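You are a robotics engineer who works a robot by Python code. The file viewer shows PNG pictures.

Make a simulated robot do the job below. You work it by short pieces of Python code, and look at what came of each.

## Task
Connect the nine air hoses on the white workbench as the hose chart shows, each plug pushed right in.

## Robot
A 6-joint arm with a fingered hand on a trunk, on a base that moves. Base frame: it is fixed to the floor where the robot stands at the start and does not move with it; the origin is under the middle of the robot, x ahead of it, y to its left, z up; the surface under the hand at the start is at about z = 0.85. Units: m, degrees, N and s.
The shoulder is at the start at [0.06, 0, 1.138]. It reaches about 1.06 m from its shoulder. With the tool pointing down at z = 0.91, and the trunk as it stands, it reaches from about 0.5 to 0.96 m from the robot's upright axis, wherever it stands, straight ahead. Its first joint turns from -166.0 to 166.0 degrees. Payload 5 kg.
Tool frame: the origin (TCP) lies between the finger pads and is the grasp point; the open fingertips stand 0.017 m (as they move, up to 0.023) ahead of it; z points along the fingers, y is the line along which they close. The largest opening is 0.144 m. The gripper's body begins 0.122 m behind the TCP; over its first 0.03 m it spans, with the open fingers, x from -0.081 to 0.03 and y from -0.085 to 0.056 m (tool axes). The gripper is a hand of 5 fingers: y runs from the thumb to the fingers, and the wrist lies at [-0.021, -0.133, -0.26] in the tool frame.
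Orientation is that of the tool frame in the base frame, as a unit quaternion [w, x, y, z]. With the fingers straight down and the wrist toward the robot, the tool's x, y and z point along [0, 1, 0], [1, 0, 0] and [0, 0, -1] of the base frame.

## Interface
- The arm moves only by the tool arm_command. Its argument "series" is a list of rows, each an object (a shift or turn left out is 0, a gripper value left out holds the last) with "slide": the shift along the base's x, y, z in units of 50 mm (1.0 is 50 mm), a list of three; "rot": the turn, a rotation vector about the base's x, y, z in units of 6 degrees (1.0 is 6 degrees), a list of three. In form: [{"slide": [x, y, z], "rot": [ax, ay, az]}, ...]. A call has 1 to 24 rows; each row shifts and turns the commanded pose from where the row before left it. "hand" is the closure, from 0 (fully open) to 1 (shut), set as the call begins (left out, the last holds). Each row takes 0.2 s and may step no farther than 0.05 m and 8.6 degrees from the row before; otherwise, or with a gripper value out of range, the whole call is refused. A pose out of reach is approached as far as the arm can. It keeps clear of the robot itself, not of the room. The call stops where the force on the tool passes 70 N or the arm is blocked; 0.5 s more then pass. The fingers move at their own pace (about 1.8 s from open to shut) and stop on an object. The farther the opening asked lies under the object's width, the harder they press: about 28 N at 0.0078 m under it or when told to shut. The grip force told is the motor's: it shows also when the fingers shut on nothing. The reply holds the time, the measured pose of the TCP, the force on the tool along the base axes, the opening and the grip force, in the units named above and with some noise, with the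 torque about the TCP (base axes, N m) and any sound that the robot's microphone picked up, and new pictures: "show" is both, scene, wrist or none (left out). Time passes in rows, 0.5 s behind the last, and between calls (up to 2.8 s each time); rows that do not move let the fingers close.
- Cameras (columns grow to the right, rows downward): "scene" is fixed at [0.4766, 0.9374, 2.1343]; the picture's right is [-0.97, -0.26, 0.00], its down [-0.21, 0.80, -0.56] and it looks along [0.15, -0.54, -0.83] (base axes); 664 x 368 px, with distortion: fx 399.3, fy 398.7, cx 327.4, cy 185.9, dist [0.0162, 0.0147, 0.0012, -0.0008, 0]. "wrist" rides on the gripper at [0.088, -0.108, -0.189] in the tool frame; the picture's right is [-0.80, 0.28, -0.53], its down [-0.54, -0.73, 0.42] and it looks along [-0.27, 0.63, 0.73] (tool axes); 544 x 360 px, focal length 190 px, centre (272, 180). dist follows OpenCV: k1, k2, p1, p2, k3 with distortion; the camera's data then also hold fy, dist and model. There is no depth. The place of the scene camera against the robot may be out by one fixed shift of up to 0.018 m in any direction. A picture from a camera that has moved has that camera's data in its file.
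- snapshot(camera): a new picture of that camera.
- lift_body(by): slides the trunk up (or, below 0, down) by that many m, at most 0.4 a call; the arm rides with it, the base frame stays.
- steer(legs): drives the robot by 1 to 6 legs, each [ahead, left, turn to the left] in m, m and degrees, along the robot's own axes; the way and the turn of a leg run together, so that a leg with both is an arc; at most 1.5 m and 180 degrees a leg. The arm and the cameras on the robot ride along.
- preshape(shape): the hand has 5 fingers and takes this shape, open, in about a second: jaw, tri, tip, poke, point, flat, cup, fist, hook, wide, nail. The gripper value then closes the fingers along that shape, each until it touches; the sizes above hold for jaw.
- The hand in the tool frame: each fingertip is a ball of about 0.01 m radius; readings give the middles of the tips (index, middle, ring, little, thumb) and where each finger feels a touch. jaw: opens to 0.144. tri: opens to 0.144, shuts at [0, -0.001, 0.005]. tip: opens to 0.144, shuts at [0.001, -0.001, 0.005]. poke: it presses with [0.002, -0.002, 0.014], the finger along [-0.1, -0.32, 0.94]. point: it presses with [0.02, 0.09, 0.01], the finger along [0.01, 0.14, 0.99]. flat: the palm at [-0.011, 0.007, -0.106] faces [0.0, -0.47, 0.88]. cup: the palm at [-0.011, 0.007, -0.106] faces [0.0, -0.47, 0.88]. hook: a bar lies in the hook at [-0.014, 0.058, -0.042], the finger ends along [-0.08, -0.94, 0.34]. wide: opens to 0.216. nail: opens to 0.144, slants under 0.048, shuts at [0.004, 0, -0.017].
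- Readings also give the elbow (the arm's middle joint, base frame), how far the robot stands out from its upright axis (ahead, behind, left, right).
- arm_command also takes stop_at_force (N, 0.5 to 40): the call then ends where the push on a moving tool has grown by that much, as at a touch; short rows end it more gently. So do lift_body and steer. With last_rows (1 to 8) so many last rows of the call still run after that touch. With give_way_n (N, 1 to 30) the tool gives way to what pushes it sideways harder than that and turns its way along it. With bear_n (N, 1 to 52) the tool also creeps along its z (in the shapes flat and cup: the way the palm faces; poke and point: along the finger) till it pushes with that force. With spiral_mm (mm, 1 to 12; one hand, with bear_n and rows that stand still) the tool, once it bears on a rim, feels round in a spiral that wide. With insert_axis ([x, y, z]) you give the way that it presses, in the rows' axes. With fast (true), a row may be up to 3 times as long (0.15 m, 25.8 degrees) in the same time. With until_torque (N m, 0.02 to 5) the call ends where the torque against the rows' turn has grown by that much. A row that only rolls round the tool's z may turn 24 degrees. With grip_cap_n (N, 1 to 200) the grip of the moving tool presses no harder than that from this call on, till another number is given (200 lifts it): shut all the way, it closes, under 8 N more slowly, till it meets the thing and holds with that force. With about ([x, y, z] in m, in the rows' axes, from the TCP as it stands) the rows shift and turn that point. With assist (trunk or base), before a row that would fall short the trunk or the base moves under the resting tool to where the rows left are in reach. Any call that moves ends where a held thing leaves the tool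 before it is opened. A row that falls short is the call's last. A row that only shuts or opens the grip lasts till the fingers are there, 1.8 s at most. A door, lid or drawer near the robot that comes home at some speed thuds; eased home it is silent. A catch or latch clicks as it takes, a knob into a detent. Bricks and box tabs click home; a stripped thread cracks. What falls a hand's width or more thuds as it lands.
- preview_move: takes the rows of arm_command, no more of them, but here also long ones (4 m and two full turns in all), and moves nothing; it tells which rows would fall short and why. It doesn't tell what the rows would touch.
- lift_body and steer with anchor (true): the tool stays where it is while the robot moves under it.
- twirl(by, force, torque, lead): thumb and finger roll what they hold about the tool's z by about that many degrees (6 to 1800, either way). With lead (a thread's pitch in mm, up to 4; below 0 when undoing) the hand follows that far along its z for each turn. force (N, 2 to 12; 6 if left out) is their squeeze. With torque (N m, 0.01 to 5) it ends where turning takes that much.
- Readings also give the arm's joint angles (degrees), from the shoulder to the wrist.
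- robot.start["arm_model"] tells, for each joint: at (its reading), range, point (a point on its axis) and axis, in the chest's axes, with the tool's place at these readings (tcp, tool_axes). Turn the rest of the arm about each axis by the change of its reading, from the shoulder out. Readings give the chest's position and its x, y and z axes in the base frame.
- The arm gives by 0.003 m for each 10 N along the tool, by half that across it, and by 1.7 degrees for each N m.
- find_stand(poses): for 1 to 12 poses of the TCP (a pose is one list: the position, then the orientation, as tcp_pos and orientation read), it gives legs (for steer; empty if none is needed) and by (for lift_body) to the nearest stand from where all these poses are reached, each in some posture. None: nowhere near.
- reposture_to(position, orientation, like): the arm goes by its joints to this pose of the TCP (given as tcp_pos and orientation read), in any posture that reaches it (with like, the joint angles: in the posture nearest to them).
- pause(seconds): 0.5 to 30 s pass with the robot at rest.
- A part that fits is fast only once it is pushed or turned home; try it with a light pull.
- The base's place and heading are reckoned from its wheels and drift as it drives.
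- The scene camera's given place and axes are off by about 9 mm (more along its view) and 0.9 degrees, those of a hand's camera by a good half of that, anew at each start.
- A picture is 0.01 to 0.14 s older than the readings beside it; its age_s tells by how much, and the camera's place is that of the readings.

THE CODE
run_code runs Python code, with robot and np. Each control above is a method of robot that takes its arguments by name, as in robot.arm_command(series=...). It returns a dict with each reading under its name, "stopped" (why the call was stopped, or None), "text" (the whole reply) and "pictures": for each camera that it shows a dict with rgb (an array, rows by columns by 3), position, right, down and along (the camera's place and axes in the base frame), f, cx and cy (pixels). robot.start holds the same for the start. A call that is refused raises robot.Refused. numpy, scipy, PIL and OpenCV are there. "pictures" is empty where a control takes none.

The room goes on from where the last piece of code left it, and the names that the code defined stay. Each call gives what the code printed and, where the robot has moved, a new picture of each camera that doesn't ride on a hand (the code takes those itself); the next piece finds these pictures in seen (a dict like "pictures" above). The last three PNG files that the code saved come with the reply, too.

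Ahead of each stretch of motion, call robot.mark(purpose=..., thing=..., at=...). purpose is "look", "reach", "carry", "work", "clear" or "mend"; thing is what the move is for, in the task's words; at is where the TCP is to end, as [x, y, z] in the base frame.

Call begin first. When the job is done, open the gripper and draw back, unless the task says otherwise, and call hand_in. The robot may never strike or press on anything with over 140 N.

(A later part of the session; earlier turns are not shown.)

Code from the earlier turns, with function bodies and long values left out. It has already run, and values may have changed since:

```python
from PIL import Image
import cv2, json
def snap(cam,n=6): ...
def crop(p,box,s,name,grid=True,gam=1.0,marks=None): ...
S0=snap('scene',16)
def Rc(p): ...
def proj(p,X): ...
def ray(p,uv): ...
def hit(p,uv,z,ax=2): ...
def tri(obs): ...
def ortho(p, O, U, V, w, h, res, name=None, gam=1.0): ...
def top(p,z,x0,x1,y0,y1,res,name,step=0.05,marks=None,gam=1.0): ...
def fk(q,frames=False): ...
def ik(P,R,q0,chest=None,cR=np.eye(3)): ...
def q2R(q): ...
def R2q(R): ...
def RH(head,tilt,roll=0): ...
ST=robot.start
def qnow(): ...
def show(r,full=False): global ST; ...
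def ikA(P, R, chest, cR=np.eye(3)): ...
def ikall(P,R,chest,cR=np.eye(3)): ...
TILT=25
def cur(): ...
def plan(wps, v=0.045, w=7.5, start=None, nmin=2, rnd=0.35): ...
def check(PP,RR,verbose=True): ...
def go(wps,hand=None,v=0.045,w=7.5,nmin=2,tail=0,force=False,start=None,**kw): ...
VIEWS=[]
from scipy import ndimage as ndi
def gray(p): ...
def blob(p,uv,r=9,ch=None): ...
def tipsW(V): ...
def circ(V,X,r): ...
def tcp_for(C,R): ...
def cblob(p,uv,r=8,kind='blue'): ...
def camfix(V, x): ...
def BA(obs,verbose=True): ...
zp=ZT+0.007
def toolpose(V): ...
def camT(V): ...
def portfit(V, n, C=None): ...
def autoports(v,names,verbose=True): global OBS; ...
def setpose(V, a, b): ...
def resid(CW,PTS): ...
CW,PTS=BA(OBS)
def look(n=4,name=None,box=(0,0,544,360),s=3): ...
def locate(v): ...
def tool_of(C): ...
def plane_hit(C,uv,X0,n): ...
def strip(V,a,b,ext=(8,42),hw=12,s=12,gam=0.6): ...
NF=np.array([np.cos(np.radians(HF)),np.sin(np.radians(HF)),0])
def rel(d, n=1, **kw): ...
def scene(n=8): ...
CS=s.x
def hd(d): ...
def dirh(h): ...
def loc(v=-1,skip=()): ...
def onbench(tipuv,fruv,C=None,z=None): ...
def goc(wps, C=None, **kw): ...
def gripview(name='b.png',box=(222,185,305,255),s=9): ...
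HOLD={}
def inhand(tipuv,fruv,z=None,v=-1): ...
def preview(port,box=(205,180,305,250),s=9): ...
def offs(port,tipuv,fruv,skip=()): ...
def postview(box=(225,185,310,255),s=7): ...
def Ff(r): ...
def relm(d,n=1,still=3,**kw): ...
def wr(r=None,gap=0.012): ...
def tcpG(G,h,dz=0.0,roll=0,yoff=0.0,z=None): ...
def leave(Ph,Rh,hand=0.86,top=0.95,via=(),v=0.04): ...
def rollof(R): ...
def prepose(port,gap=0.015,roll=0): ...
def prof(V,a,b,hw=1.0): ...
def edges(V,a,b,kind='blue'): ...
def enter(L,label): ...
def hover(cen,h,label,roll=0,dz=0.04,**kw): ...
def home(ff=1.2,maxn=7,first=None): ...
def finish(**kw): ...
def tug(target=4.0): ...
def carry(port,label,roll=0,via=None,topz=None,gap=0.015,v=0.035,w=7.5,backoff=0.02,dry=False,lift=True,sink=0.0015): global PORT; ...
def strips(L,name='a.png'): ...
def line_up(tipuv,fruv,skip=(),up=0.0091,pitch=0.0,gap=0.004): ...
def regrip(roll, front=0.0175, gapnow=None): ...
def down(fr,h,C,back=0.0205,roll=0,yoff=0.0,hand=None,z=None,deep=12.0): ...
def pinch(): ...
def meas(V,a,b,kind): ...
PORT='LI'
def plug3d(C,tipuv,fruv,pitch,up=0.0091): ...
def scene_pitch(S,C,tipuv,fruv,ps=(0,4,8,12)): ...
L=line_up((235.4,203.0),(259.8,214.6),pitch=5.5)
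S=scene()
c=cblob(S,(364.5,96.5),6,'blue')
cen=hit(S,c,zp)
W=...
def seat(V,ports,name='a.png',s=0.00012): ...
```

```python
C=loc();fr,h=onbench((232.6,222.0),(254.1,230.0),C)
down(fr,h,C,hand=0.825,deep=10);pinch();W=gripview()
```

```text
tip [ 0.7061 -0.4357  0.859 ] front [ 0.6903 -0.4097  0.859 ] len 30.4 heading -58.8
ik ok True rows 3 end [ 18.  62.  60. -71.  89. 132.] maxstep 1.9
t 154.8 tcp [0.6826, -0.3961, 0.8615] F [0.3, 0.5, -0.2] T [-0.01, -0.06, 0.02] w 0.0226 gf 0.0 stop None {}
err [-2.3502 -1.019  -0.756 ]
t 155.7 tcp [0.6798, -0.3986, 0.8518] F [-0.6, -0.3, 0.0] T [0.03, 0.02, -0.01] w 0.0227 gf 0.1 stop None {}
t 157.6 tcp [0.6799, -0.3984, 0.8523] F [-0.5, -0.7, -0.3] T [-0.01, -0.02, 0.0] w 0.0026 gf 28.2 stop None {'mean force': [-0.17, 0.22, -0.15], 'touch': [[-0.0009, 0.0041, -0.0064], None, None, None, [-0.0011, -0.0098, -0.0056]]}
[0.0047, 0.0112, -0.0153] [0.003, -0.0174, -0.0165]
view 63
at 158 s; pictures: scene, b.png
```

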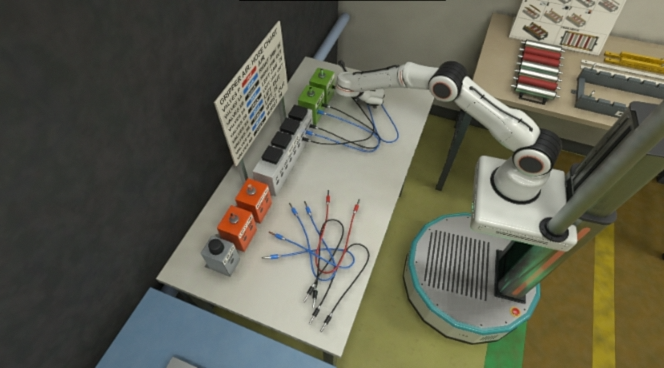

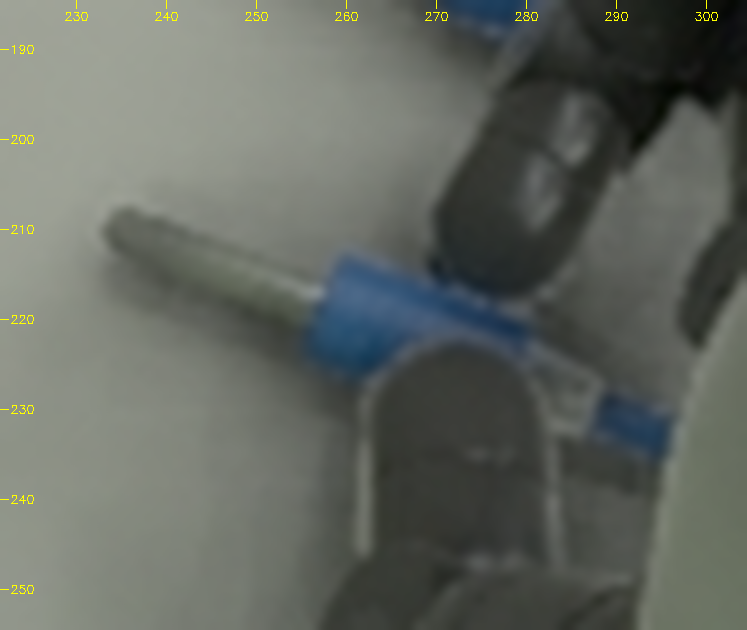

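```python
inhand((232.7,209.2),(257.2,219.2))
W=carry('3A','blue hose plug to VALVES 3A',roll=-24,via=[([0.65,-0.385,0.94],0.1),([0.68,-0.22,0.985],0.5),([0.73,-0.04,0.96],0.9)],v=0.04,sink=0.0)
S=scene(12);top(S,zp,0.36,0.92,-0.56,0.15,0.0008,'a.png')
```

```text
tipT [ 0.0458 -0.0033  0.0136] frT [ 0.0181 -0.0048  0.0007] len 30.6 head -61.4
ik ok True rows 16 end [-19.  59.  70. -96.  90. 124.] maxstep 10.5
t 161.5 tcp [0.8034, -0.008, 0.9061] F [-0.7, 0.9, -0.4] T [-0.02, 0.0, 0.03] w 0.0025 gf 27.8 stop None {'touch': [[-0.0013, 0.0038, -0.0068], None, None, None, [-0.002, -0.01, -0.0052]]}
[0.0047, 0.0112, -0.0153] [0.003, -0.0174, -0.0165]
view 64
at 161 s; pictures: scene, b.png, a.png
```

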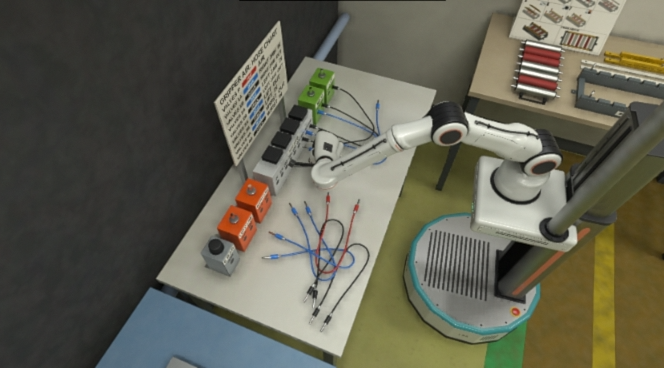

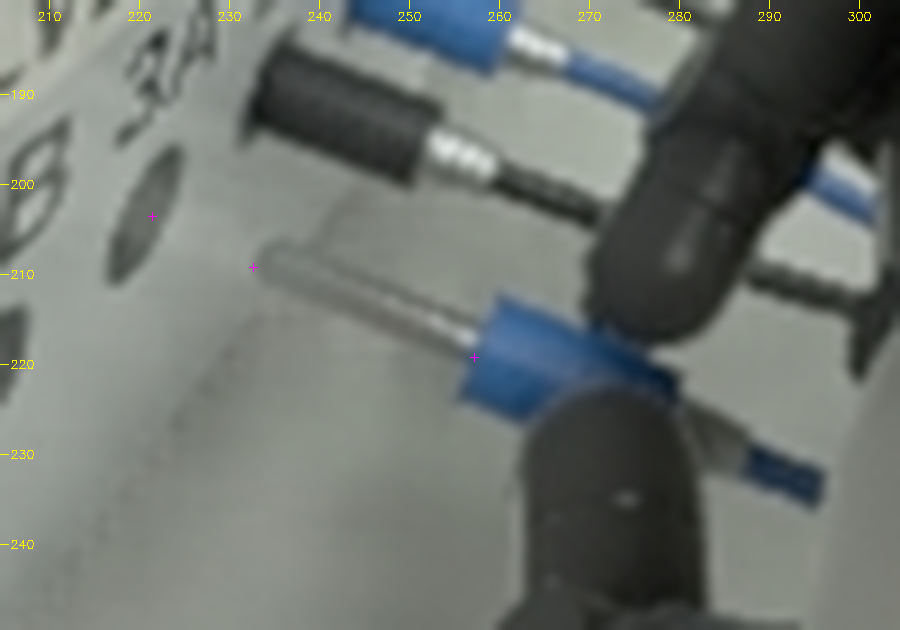

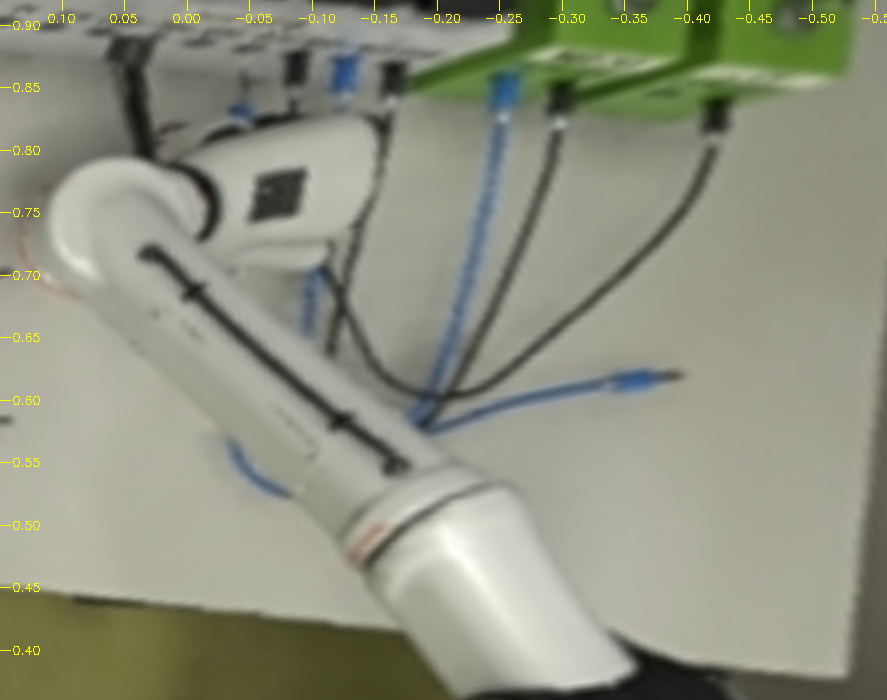

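```python
def scene_pitch(S,C,tipuv,fruv,ps=(0,4,8,12),up=0.0091,name='a.png'):
    g=S['rgb'].mean(2);mk=[]
    for p in ps:
        tip,fr=plug3d(C,tipuv,fruv,p,up);a,b=proj(S,[tip,fr]);u=(b-a)/np.linalg.norm(b-a);w=np.array([-u[1],u[0]]);L=np.linalg.norm(b-a)
        out=[];mk+=[a,b]
        for t in np.linspace(0.8,L+1.2,7):
            k=np.linspace(-2.6,2.6,53);X=a+t*u+k[:,None]*w;v=ndi.map_coordinates(g,[X[:,1],X[:,0]],order=3)
            d=np.clip(np.linspace(v[:4].mean(),v[-4:].mean(),53)-v,0,None);d=np.clip(d-0.4*d.max(),0,None);out.append((d*k).sum()/max(d.sum(),1e-6))
        print(p,np.round(out,2))
    x,y=int(a[0]),int(a[1]);crop(S,(x-8,y-7,x+14,y+10),24,name,gam=0.9,marks=[mk[0],mk[1],mk[-2],proj(S,PTS[PORT])[0]],grid=False)
C=loc();S=scene(24);scene_pitch(S,C,(233.0,207.7),(257.5,218.6),up=0.007)
print(meas(VIEWS[63],(232.7,209.2),(257.2,219.2),'blue'),meas(VIEWS[64],(233.0,207.7),(257.5,218.6),'blue'))
for n in ('3A','3B','4A'): print(n,proj(S0,PTS[n]),proj(camfix(S0,CS),PTS[n]),blob(S0,proj(camfix(S0,CS),PTS[n])[0],2)[0])
```

```text
loc [ 0.47  0.22  0.1   0.01 -0.03  0.01] n 1 rms 0.38
0 [ 0.58  0.23 -0.18 -0.29 -0.11  0.18  0.2 ]
4 [ 0.36  0.07 -0.33 -0.43 -0.22  0.11  0.16]
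8 [ 0.15 -0.09 -0.47 -0.56 -0.32  0.03  0.14]
12 [-0.06 -0.25 -0.61 -0.7  -0.43 -0.05  0.13]
(np.float64(0.5999999999999766), np.float64(26.049999999999887), np.float64(58.79999999999977), np.float64(34.51554910272726)) (np.float64(0.09999999999997833), np.float64(26.64999999999988), np.float64(59.19999999999976), np.float64(26.462689629389402))
3A [[294.203  147.4724]] [[298.042  144.9455]] [298.264  144.7697]
3B [[298.0649 140.6304]] [[301.9652 138.1219]] [302.0986 137.8402]
4A [[301.8226 134.0022]] [[305.782  131.5146]] [305.9508 131.7349]
at 161 s; pictures: a.png
```

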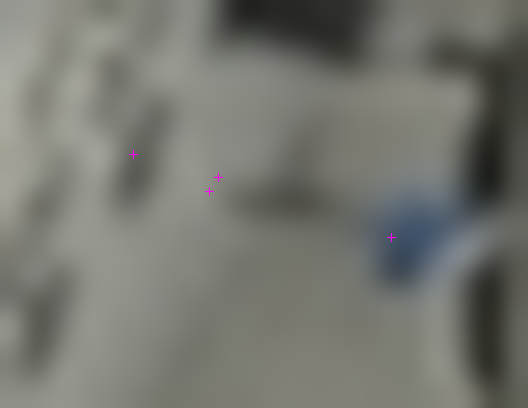

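```python
L=line_up((233.0,207.7),(257.5,218.6),pitch=5,up=0.0072)
r=enter(L,'blue hose plug into VALVES 3A');W=postview(s=6)
```

```text
loc [ 0.47  0.22  0.1   0.01 -0.03  0.01] n 1 rms 0.38
pitch 5 tip-port [-16.9   3.8   4. ] turn [ 0.   4.1 -2.3] len 30.3 frT [ 0.0187 -0.0049 -0.001 ]
ik ok True rows 2 end [-18.  63.  61. -93.  94. 113.] maxstep 5.4
t 163.1 tcp [0.815, -0.0138, 0.9035] F [-0.1, 0.5, -0.4] T [0.0, -0.02, 0.02] w 0.0025 gf 28.0 stop None {'touch': [[-0.0018, 0.0044, -0.0072], None, None, None, [-0.002, -0.01, -0.0049]]}
t 164.3 tcp [0.8274, -0.0141, 0.9037] F [-0.8, -1.0, 0.4] T [0.03, -0.05, 0.02] w 0.0022 gf 28.1 stop None {'touch': [[-0.0009, 0.0037, -0.0066], None, None, None, [-0.0017, -0.0104, -0.0064]]}
F [-0.7 -1.1  0.4] M at hole [ 0.03 -0.02  0.06] r [46.4  9.6  5.9]
view 65
at 164 s; pictures: scene, b.png
```

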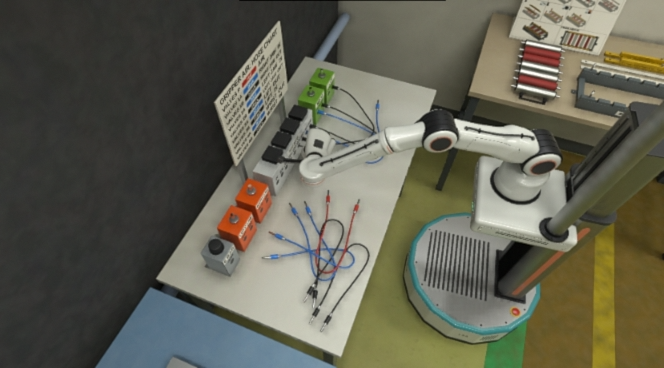

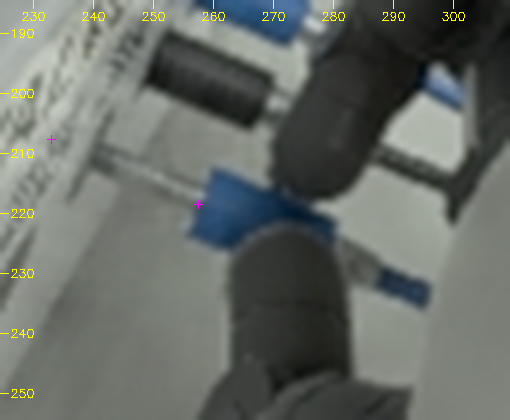

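```python
def tug(target=4.0):
    F=Ff(ST);d=(-F[0]+target)/2.3
    r=rel([-d,np.clip(F[1]/2.5,-1.5,1.5)-0.06*(-F[0]),-0.02*(-F[0])],2 if d>4 else 1);F=Ff(r);print('pull',np.round(F,1))
    if F[0]<2: r=rel([-(target+0.5-F[0])/2.0,0,0],1);F=Ff(r);print('pull',np.round(F,1))
    return F
finish();print(ST['fingertips'][0],ST['fingertips'][4])
S=scene(12);top(S,zp,0.45,0.8,-0.5,-0.1,0.0006,'a.png')
```

```text
F [-0.7 -1.1  0.4] M at hole [ 0.03 -0.02  0.06] r [46.4  9.6  5.9]
t 165.3 tcp [0.8351, -0.0141, 0.9024] F [-8.3, 1.5, 1.7] T [-0.02, -0.09, 0.05] w 0.0026 gf 27.8 stop None {'touch': [[-0.0011, 0.0045, -0.0063], None, None, None, [-0.0029, -0.0102, -0.0077]]}
   step 9.0 0.4 -0.3 adv 7.7
F [-8.4  0.6  1.7] M at hole [-0.02  0.03 -0.05] r [38.8  8.7  7.2]
t 166.2 tcp [0.8397, -0.0131, 0.9028] F [-12.3, 3.0, 1.5] T [-0.01, -0.07, -0.01] w 0.003 gf 28.2 stop None {'touch': [[-0.001, 0.0037, -0.0078], None, None, None, [-0.0014, -0.01, -0.0095]]}
   step 7.5 0.6 0.5 adv 4.5
F [-12.6   1.6   1.5] M at hole [-0.    0.07 -0.16] r [34.3  7.2  6.8]
t 167.2 tcp [0.8481, -0.0119, 0.9042] F [-10.1, 2.0, -1.2] T [-0.01, -0.09, 0.01] w 0.0022 gf 27.8 stop None {'touch': [[0.0027, 0.0047, -0.0086], None, None, None, [-0.0023, -0.0082, -0.0092]]}
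   step 5.2 2.0 0.9 adv 8.2
F [-10.3   0.9  -1.2] M at hole [ 0.01 -0.07 -0.07] r [26.1  5.1  5.4]
t 168.1 tcp [0.8528, -0.0137, 0.9033] F [-12.0, 1.0, 1.1] T [0.01, -0.14, 0.01] w 0.0022 gf 28.3 stop None {'touch': [[0.0022, 0.0053, -0.0075], None, None, None, [-0.0015, -0.0088, -0.0089]], 'heard': 'snap'}
   step 6.5 0.9 -0.9 adv 4.9
F [-12.   -0.3   1.1] M at hole [ 0.02 -0.04 -0.06] r [21.2  6.4  6.3]
t 168.8 tcp [0.8508, -0.0147, 0.9043] F [3.1, -0.7, -0.9] T [-0.02, -0.02, -0.1] w 0.0018 gf 27.8 stop None {'touch': [[0.0051, 0.0046, -0.0064], None, None, None, [-0.0001, -0.0093, -0.0094]]}
pull [ 3.2 -0.4 -0.9]
view 66
[0.0047, 0.0112, -0.0153] [0.0032, -0.0161, -0.0168]
at 169 s; pictures: scene, b.png, a.png
```

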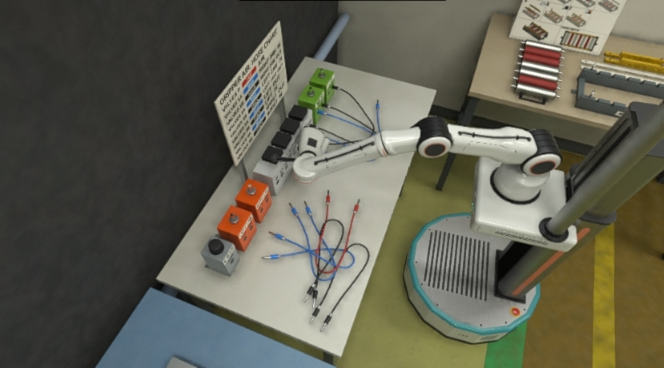

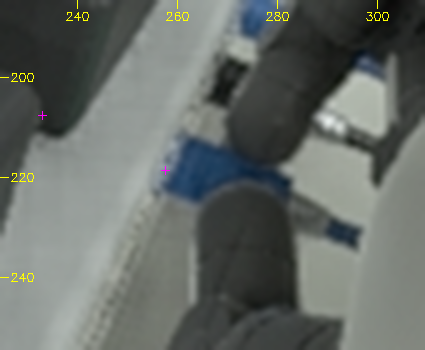

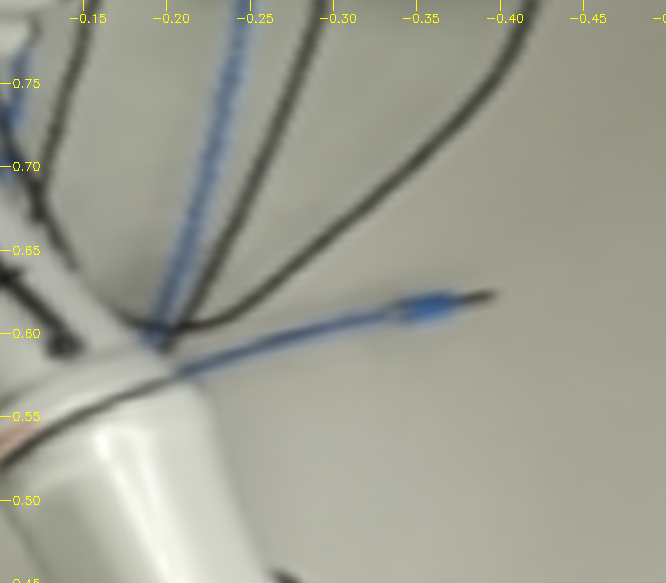

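```python
via=[(np.array([0.76,-0.06,0.965]),RH(-20,TILT,-18)),(np.array([0.65,-0.29,0.955]),RH(-68,TILT,-4))]
W=hover([0.616,-0.358],-81,'blue hose for LIFT OUT, second plug',roll=0,hand=0.895,via=via,v=0.045)
S=scene();top(S,zp,0.42,0.92,-0.5,0.08,0.0008,'a.png')
```

```text
ik ok True rows 15 end [ 17.  58.  62. -69. 106. 139.] maxstep 9.7
t 173.7 tcp [0.6138, -0.3563, 0.8868] F [0.3, 0.4, 0.4] T [-0.02, -0.02, 0.02] w 0.0147 gf 0.0 stop None {}
view 67
at 174 s; pictures: scene, b.png, a.png
```

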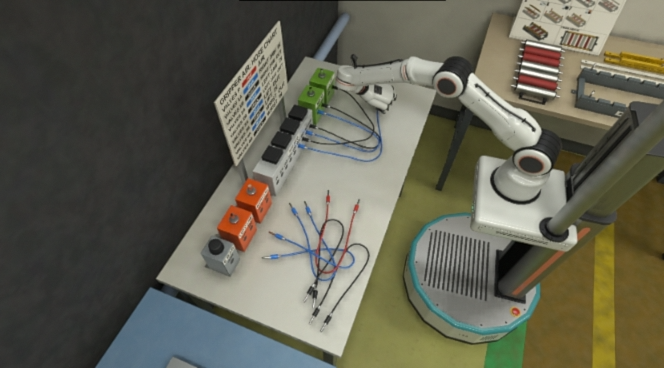

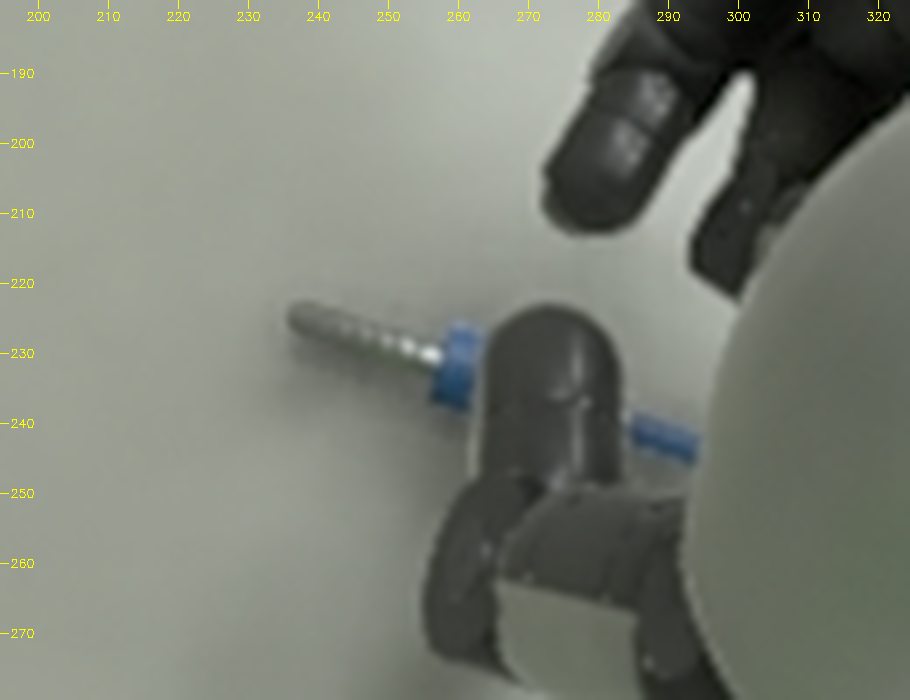

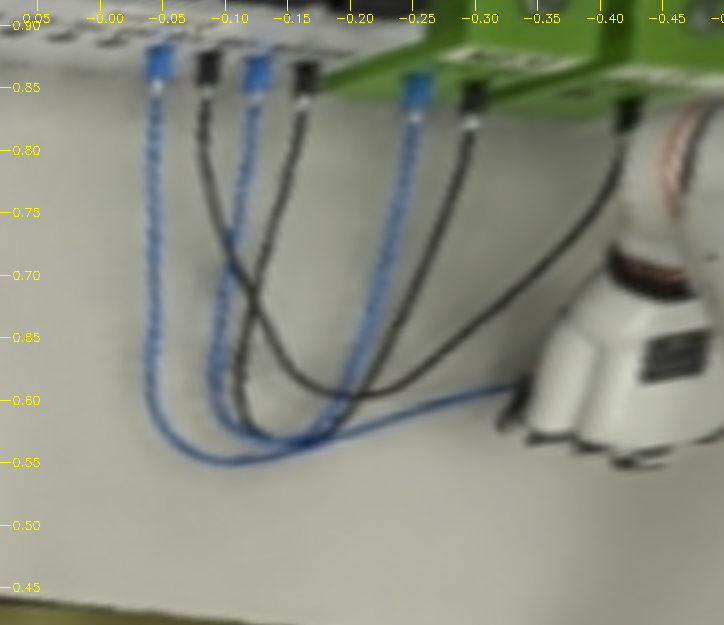

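```python
C=loc();fr,h=onbench((235.4,224.3),(257.2,231.3),C)
down(fr,h,C,hand=0.825,deep=11);pinch();W=gripview()
```

```text
tip [ 0.6245 -0.3978  0.859 ] front [ 0.6187 -0.369   0.859 ] len 29.5 heading -78.7
ik ok True rows 3 end [ 17.  60.  64. -67. 102. 141.] maxstep 2.6
t 175.5 tcp [0.613, -0.3562, 0.8593] F [-0.3, -0.3, 0.4] T [0.01, 0.0, 0.02] w 0.0231 gf 0.0 stop None {}
err [0.2556 2.8235 1.444 ]
t 176.4 tcp [0.6147, -0.3535, 0.849] F [-0.2, -0.2, 0.3] T [-0.02, -0.02, -0.02] w 0.0229 gf 0.1 stop None {}
t 178.3 tcp [0.6148, -0.3534, 0.8495] F [-0.3, 0.3, 1.0] T [0.03, 0.03, 0.01] w 0.0061 gf 13.1 stop None {'mean force': [-0.18, 0.18, 0.12], 'touch': [[0.0005, 0.0063, -0.0086], None, None, None, [0.0012, -0.008, -0.0093]]}
[0.0052, 0.012, -0.0147] [0.0032, -0.0152, -0.0185]
view 68
at 178 s; pictures: scene, b.png
```

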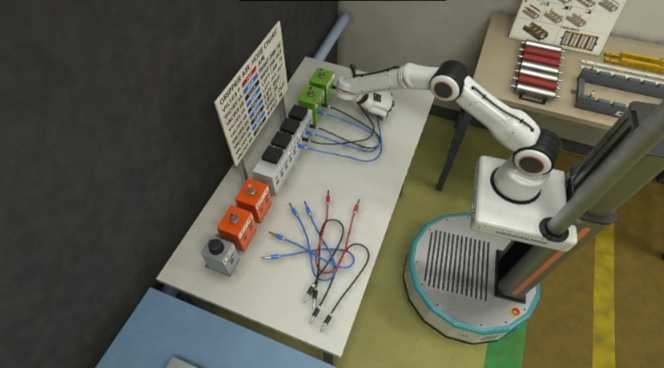

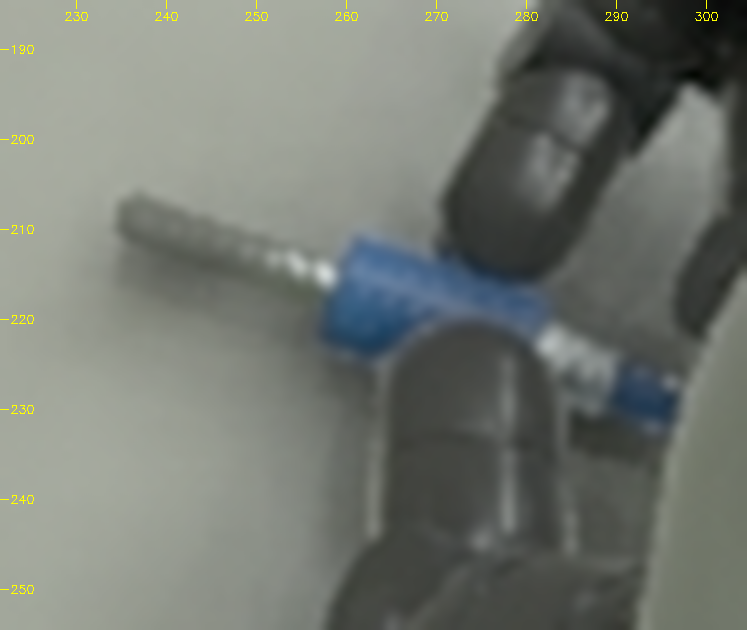

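```python
inhand((234.2,208.0),(259.2,216.6))
W=carry('LO','blue hose plug to LIFT OUT',roll=-18,via=[([0.60,-0.335,0.92],0.12),([0.66,-0.32,0.955],0.55)],v=0.04,sink=0.001)
S=scene(24);top(S,zp,0.42,0.92,-0.5,0.08,0.001,'a.png')
```

```text
tipT [ 0.0455 -0.0025  0.0107] frT [ 0.018  -0.0022 -0.0021] len 30.2 head -78.3
ik ok True rows 13 end [  11.   50.   85. -100.   60.  137.] maxstep 10.2
t 180.7 tcp [0.6639, -0.3181, 0.9548] F [0.3, -0.9, -0.6] T [0.01, 0.0, 0.0] w 0.0 gf 28.0 stop stopped in row 9: the held thing left the tool; the commanded pose is now the measured one {'heard': 'thud'}
[0.0058, 0.006, -0.0162] [-0.0008, -0.0067, -0.0204]
view 69
at 181 s; pictures: scene, b.png, a.png
```

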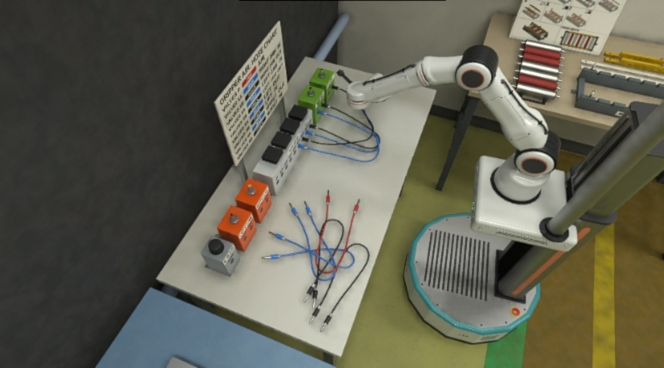

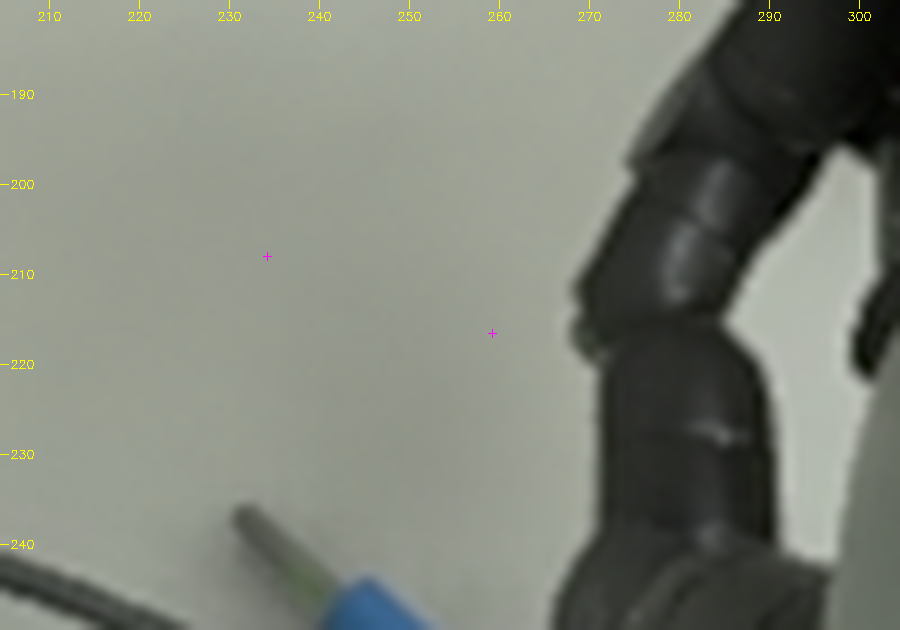

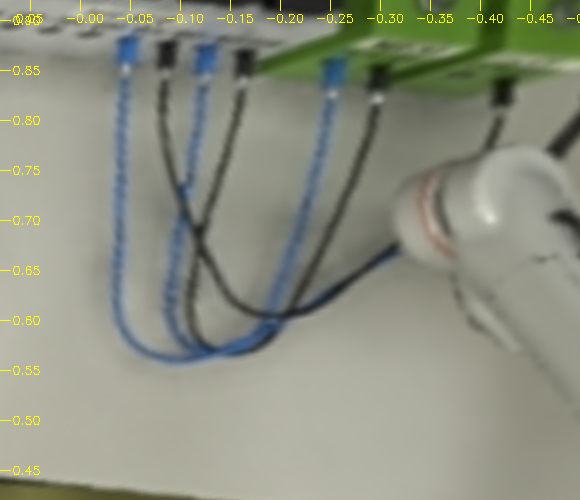

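```python
W=VIEWS[-1];crop(W,(60,130,420,360),4,'b.png',gam=0.7)
crop(S,(330,85,400,170),11,'a.png',gam=0.8)
```

```text
at 181 s; pictures: b.png, a.png
```

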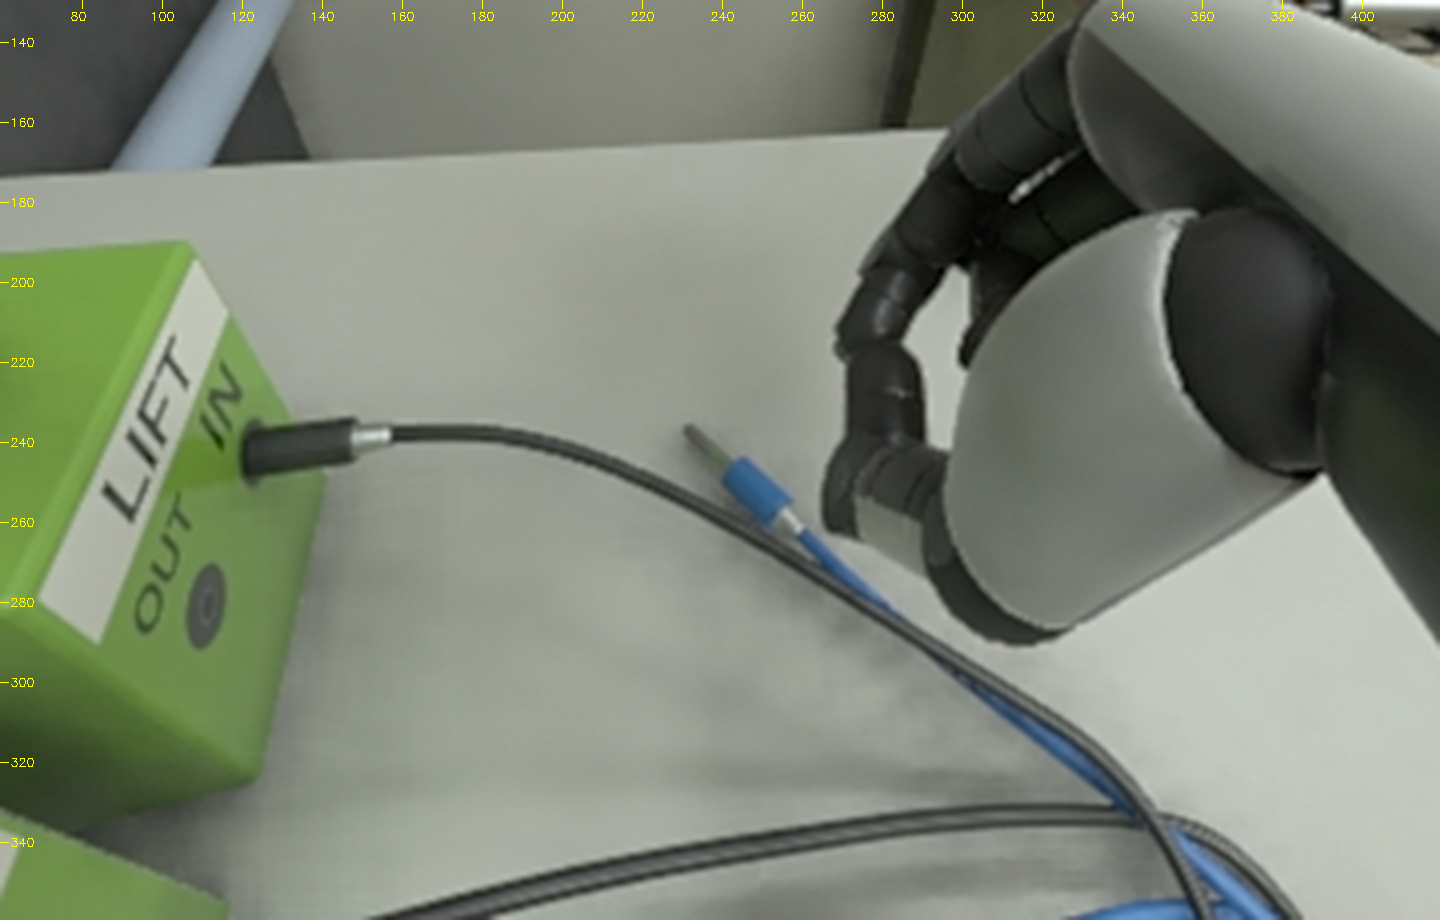

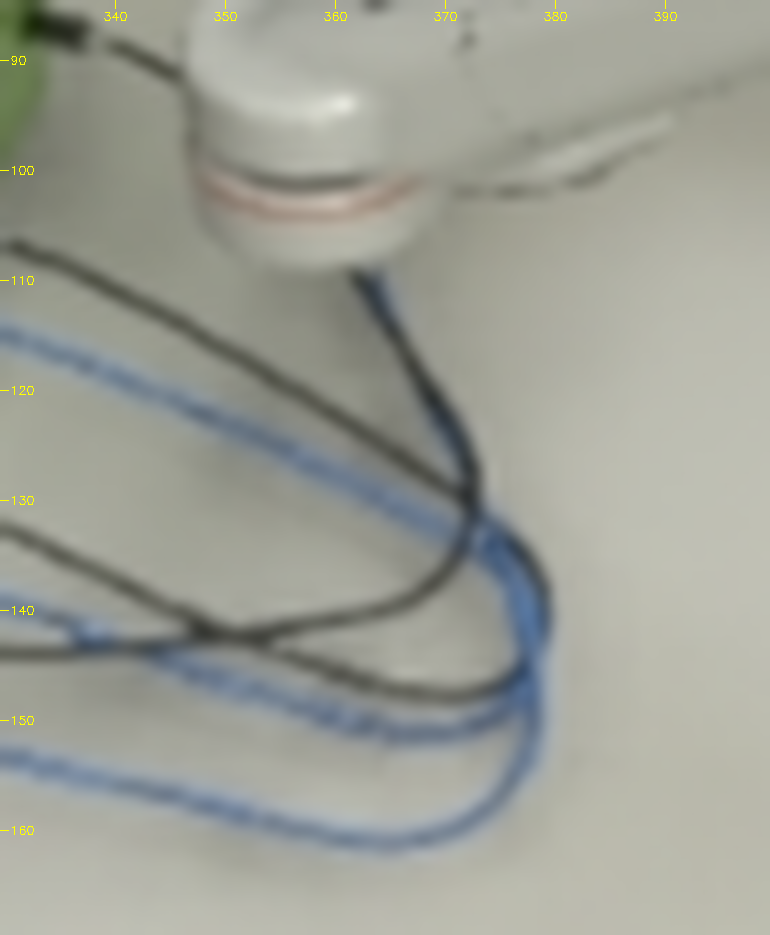

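```python
C=loc();fr,h=onbench((230.8,236.0),(243.0,246.8),C)
for uv in((220,247),(250,263),(282,282)): print(hit(C,uv,0.89))
robot.mark(purpose='mend',thing='blue hose plug for LIFT OUT',at=[float(fr[0]),float(fr[1]),0.85])
Ph,Rh=tcpG(fr-0.02*dirh(h),h,0.04,5)
r=goc([(Ph,Rh)],C,hand=0.83,v=0.035)
W=look();crop(W,(195,180,325,290),7,'b.png',gam=0.7)
```

```text
loc [ 0.17  0.21  0.03  0.01 -0.01  0.02] n 1 rms 0.21
tip [ 0.6975 -0.3734  0.859 ] front [ 0.684  -0.3492  0.859 ] len 27.7 heading -60.8
[ 0.7199 -0.342   0.89  ]
[ 0.6878 -0.3081  0.89  ]
[ 0.6573 -0.2727  0.89  ]
ik ok True rows 5 end [ 14.  53.  70. -65.  87. 138.] maxstep 4.7
t 182.2 tcp [0.6743, -0.3373, 0.8884] F [0.0, -0.7, -0.2] T [0.03, -0.03, 0.03] w 0.0252 gf 0.0 stop None {}
view 70
at 182 s; pictures: scene, b.png
```

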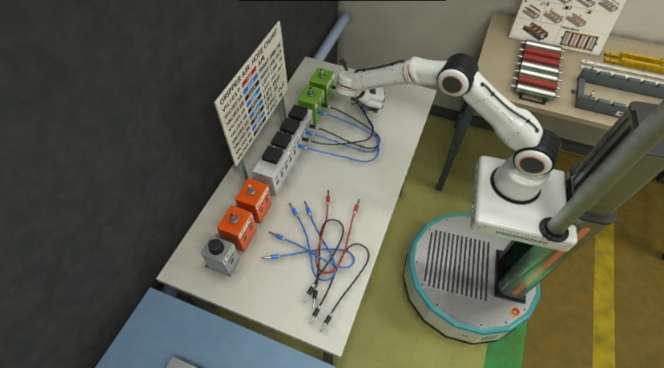

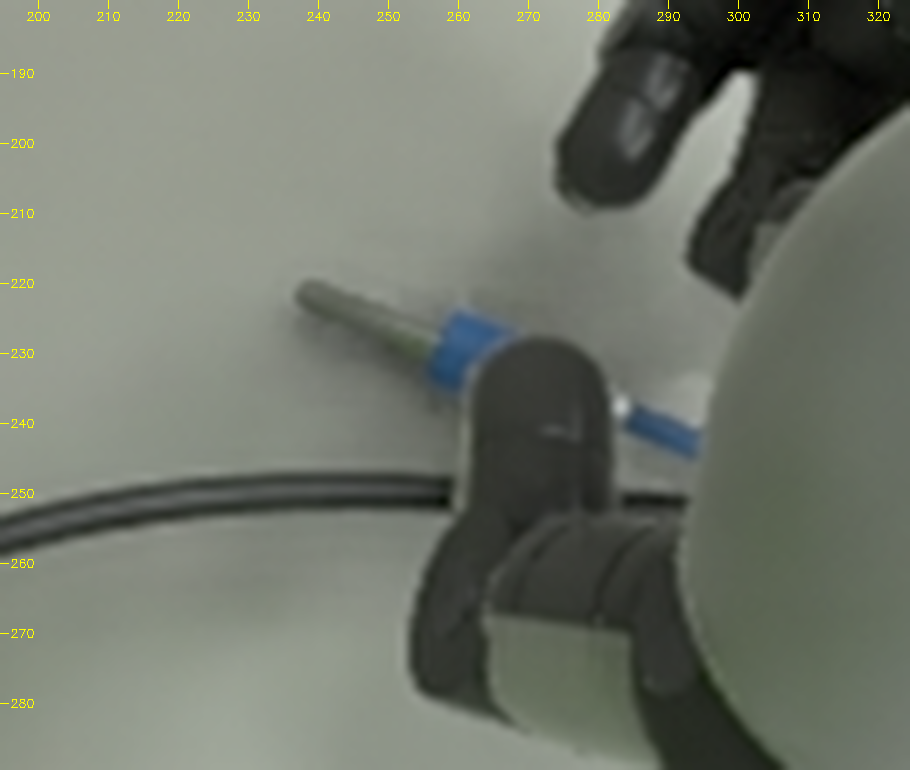

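```python
C=loc();fr,h=onbench((236.6,220.8),(257.5,229.8),C)
down(fr,h,C,roll=3,deep=10.3);pinch();W=gripview(box=(215,185,310,265),s=8)
```

```text
tip [ 0.697  -0.3751  0.859 ] front [ 0.6841 -0.3481  0.859 ] len 29.9 heading -64.5
ik ok True rows 3 end [ 14.  59.  64. -67.  92. 139.] maxstep 3.0
t 183.2 tcp [0.6762, -0.3338, 0.8595] F [0.2, -0.3, 0.4] T [0.01, -0.04, -0.02] w 0.0252 gf 0.1 stop None {}
err [-0.3291 -0.3099  1.1547]
t 184.1 tcp [0.677, -0.3331, 0.8513] F [1.3, -0.5, 1.0] T [0.02, -0.04, -0.03] w 0.0252 gf 0.0 stop None {}
t 186.2 tcp [0.6772, -0.3338, 0.8499] F [0.6, 0.4, 1.4] T [0.03, -0.03, 0.02] w 0.0027 gf 28.0 stop None {'mean force': [0.12, -0.12, 1.04], 'touch': [[-0.0016, 0.0051, -0.0056], None, None, None, [-0.0008, -0.0098, -0.006]]}
[0.0031, 0.0123, -0.0157] [0.0029, -0.0169, -0.016]
view 71
at 186 s; pictures: scene, b.png
```

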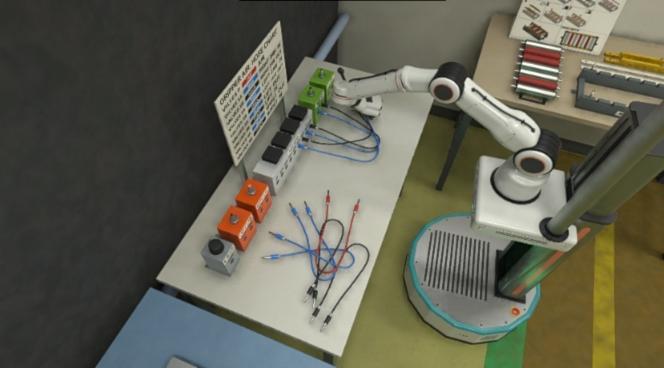

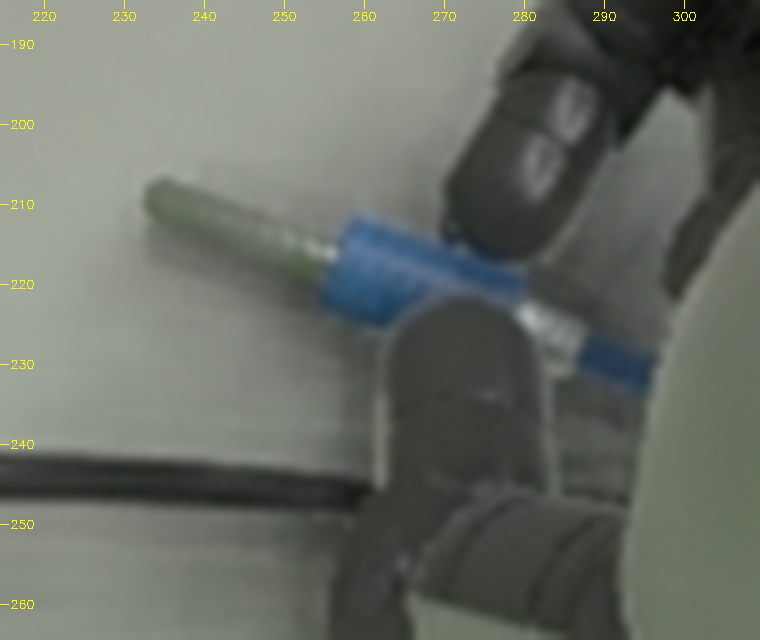

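```python
inhand((232.4,208.5),(256.7,218.1))
P,R=cur()
robot.mark(purpose='carry',thing='blue hose plug to LIFT OUT',at=[0.82,-0.33,0.90])
r=go([(P+[0,0,0.008],R),(P+[-0.02,-0.008,0.018],R),(np.array([0.535,-0.365,0.885]),RH(-92,TILT,0))],v=0.035)
S=scene(12);top(S,zp,0.42,0.92,-0.5,0.08,0.0008,'a.png')
```

```text
tipT [ 0.0467 -0.0032  0.0126] frT [ 0.0195 -0.0044 -0.0002] len 30.0 head -66.3
ik ok True rows 6 end [ 21.  52.  74. -64. 104. 148.] maxstep 5.1
t 187.9 tcp [0.5358, -0.3633, 0.8859] F [0.1, -0.4, 0.5] T [0.0, 0.03, 0.02] w 0.0024 gf 28.0 stop None {'touch': [[-0.002, 0.0046, -0.0073], None, None, None, [-0.0011, -0.0089, -0.0058]]}
at 188 s; pictures: scene, a.png
```

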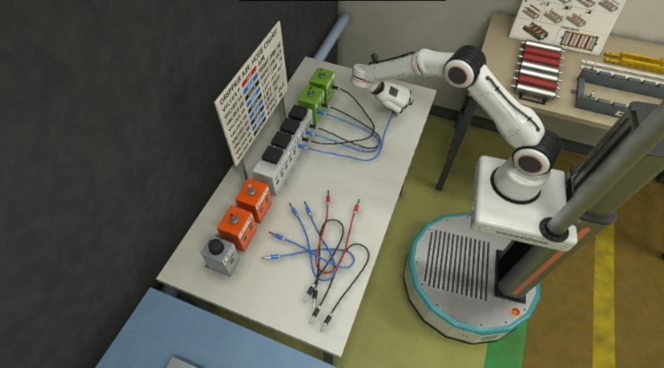

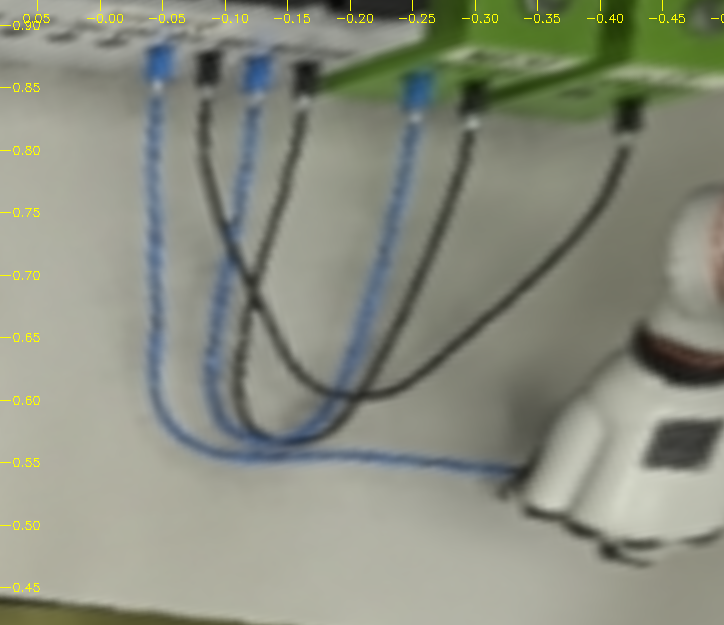

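```python
HOLD['C']=camfix(look(),CW)
W=carry('LO','blue hose plug to LIFT OUT',roll=-18,lift=False,via=[([0.525,-0.35,0.955],0.02),([0.59,-0.33,0.995],0.4),([0.70,-0.32,0.965],0.9)],v=0.035,sink=0.0)
S=scene(24);top(S,zp,0.42,0.92,-0.5,0.08,0.001,'a.png')
```

```text
view 72
ik ok True rows 17 end [  11.   48.   87. -101.   57.  137.] maxstep 5.8
t 191.6 tcp [0.7665, -0.3257, 0.9017] F [-0.9, -0.2, 0.6] T [-0.03, 0.0, 0.0] w 0.0016 gf 27.8 stop None {'touch': [[0.0008, 0.0045, -0.0065], None, None, None, [0.0016, -0.0094, -0.007]]}
[0.0053, 0.0127, -0.0144] [0.0035, -0.0157, -0.0159]
view 73
at 192 s; pictures: scene, b.png, a.png
```

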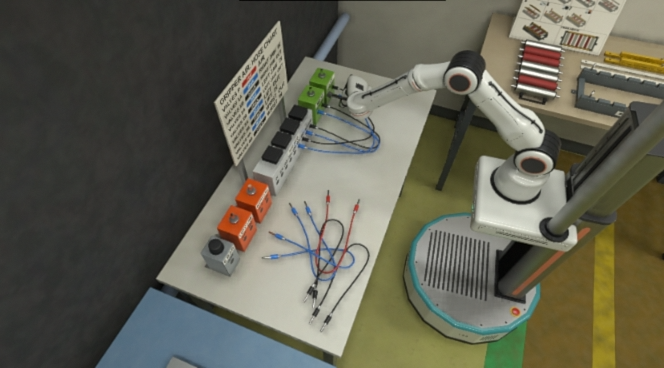

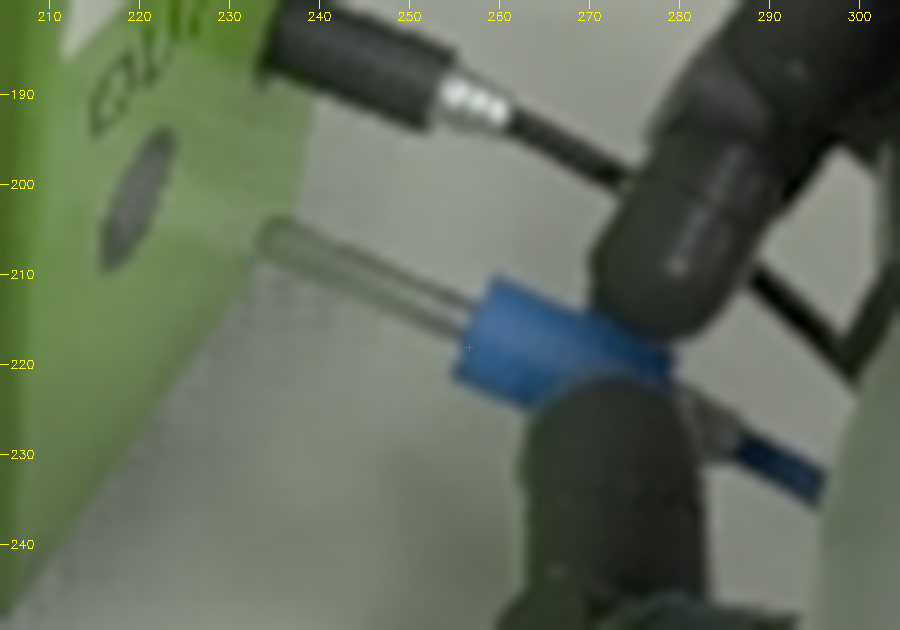

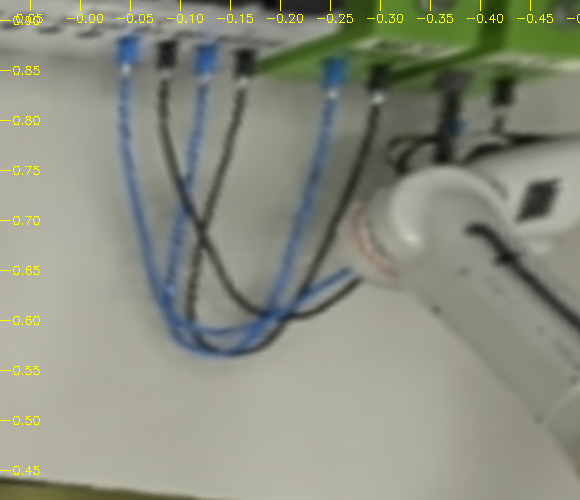

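```python
print(meas(VIEWS[71],(232.4,208.5),(256.7,218.1),'blue'),meas(VIEWS[73],(233.0,204.8),(256.9,216.2),'blue'))
L=line_up((233.0,204.8),(256.9,216.2),pitch=6,up=0.0078)
r=enter(L,'blue hose plug into LIFT OUT');W=postview(s=6)
```

```text
(np.float64(0.19999999999997797), np.float64(25.44999999999989), np.float64(58.29999999999977), np.float64(42.032316591814265)) (np.float64(0.39999999999997726), np.float64(26.349999999999888), np.float64(58.699999999999775), np.float64(21.61220513206281))
loc [-0.14  0.09 -0.05  0.01  0.01  0.  ] n 1 rms 0.13
pitch 6 tip-port [-16.4   0.4   3.7] turn [ 0.   6.  -0.7] len 30.0 frT [ 0.0205 -0.0029 -0.0014]
ik ok True rows 2 end [ 11.  51.  79. -93.  60. 122.] maxstep 7.7
t 193.1 tcp [0.7774, -0.3286, 0.9041] F [0.4, -0.1, -0.5] T [0.04, -0.01, -0.01] w 0.0016 gf 27.9 stop None {'touch': [[0.0012, 0.0053, -0.0063], None, None, None, [0.0009, -0.0096, -0.0073]]}
t 194.7 tcp [0.7913, -0.3305, 0.9033] F [-2.8, 2.3, -0.9] T [0.01, -0.01, 0.09] w 0.0021 gf 27.9 stop None {'touch': [[-0.0011, 0.0061, -0.0068], None, None, None, [0.0013, -0.0091, -0.0071]]}
F [-3.   2.  -0.9] M at hole [ 0.03 -0.03 -0.03] r [47.5  8.3  6.3]
view 74
at 195 s; pictures: scene, b.png
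```

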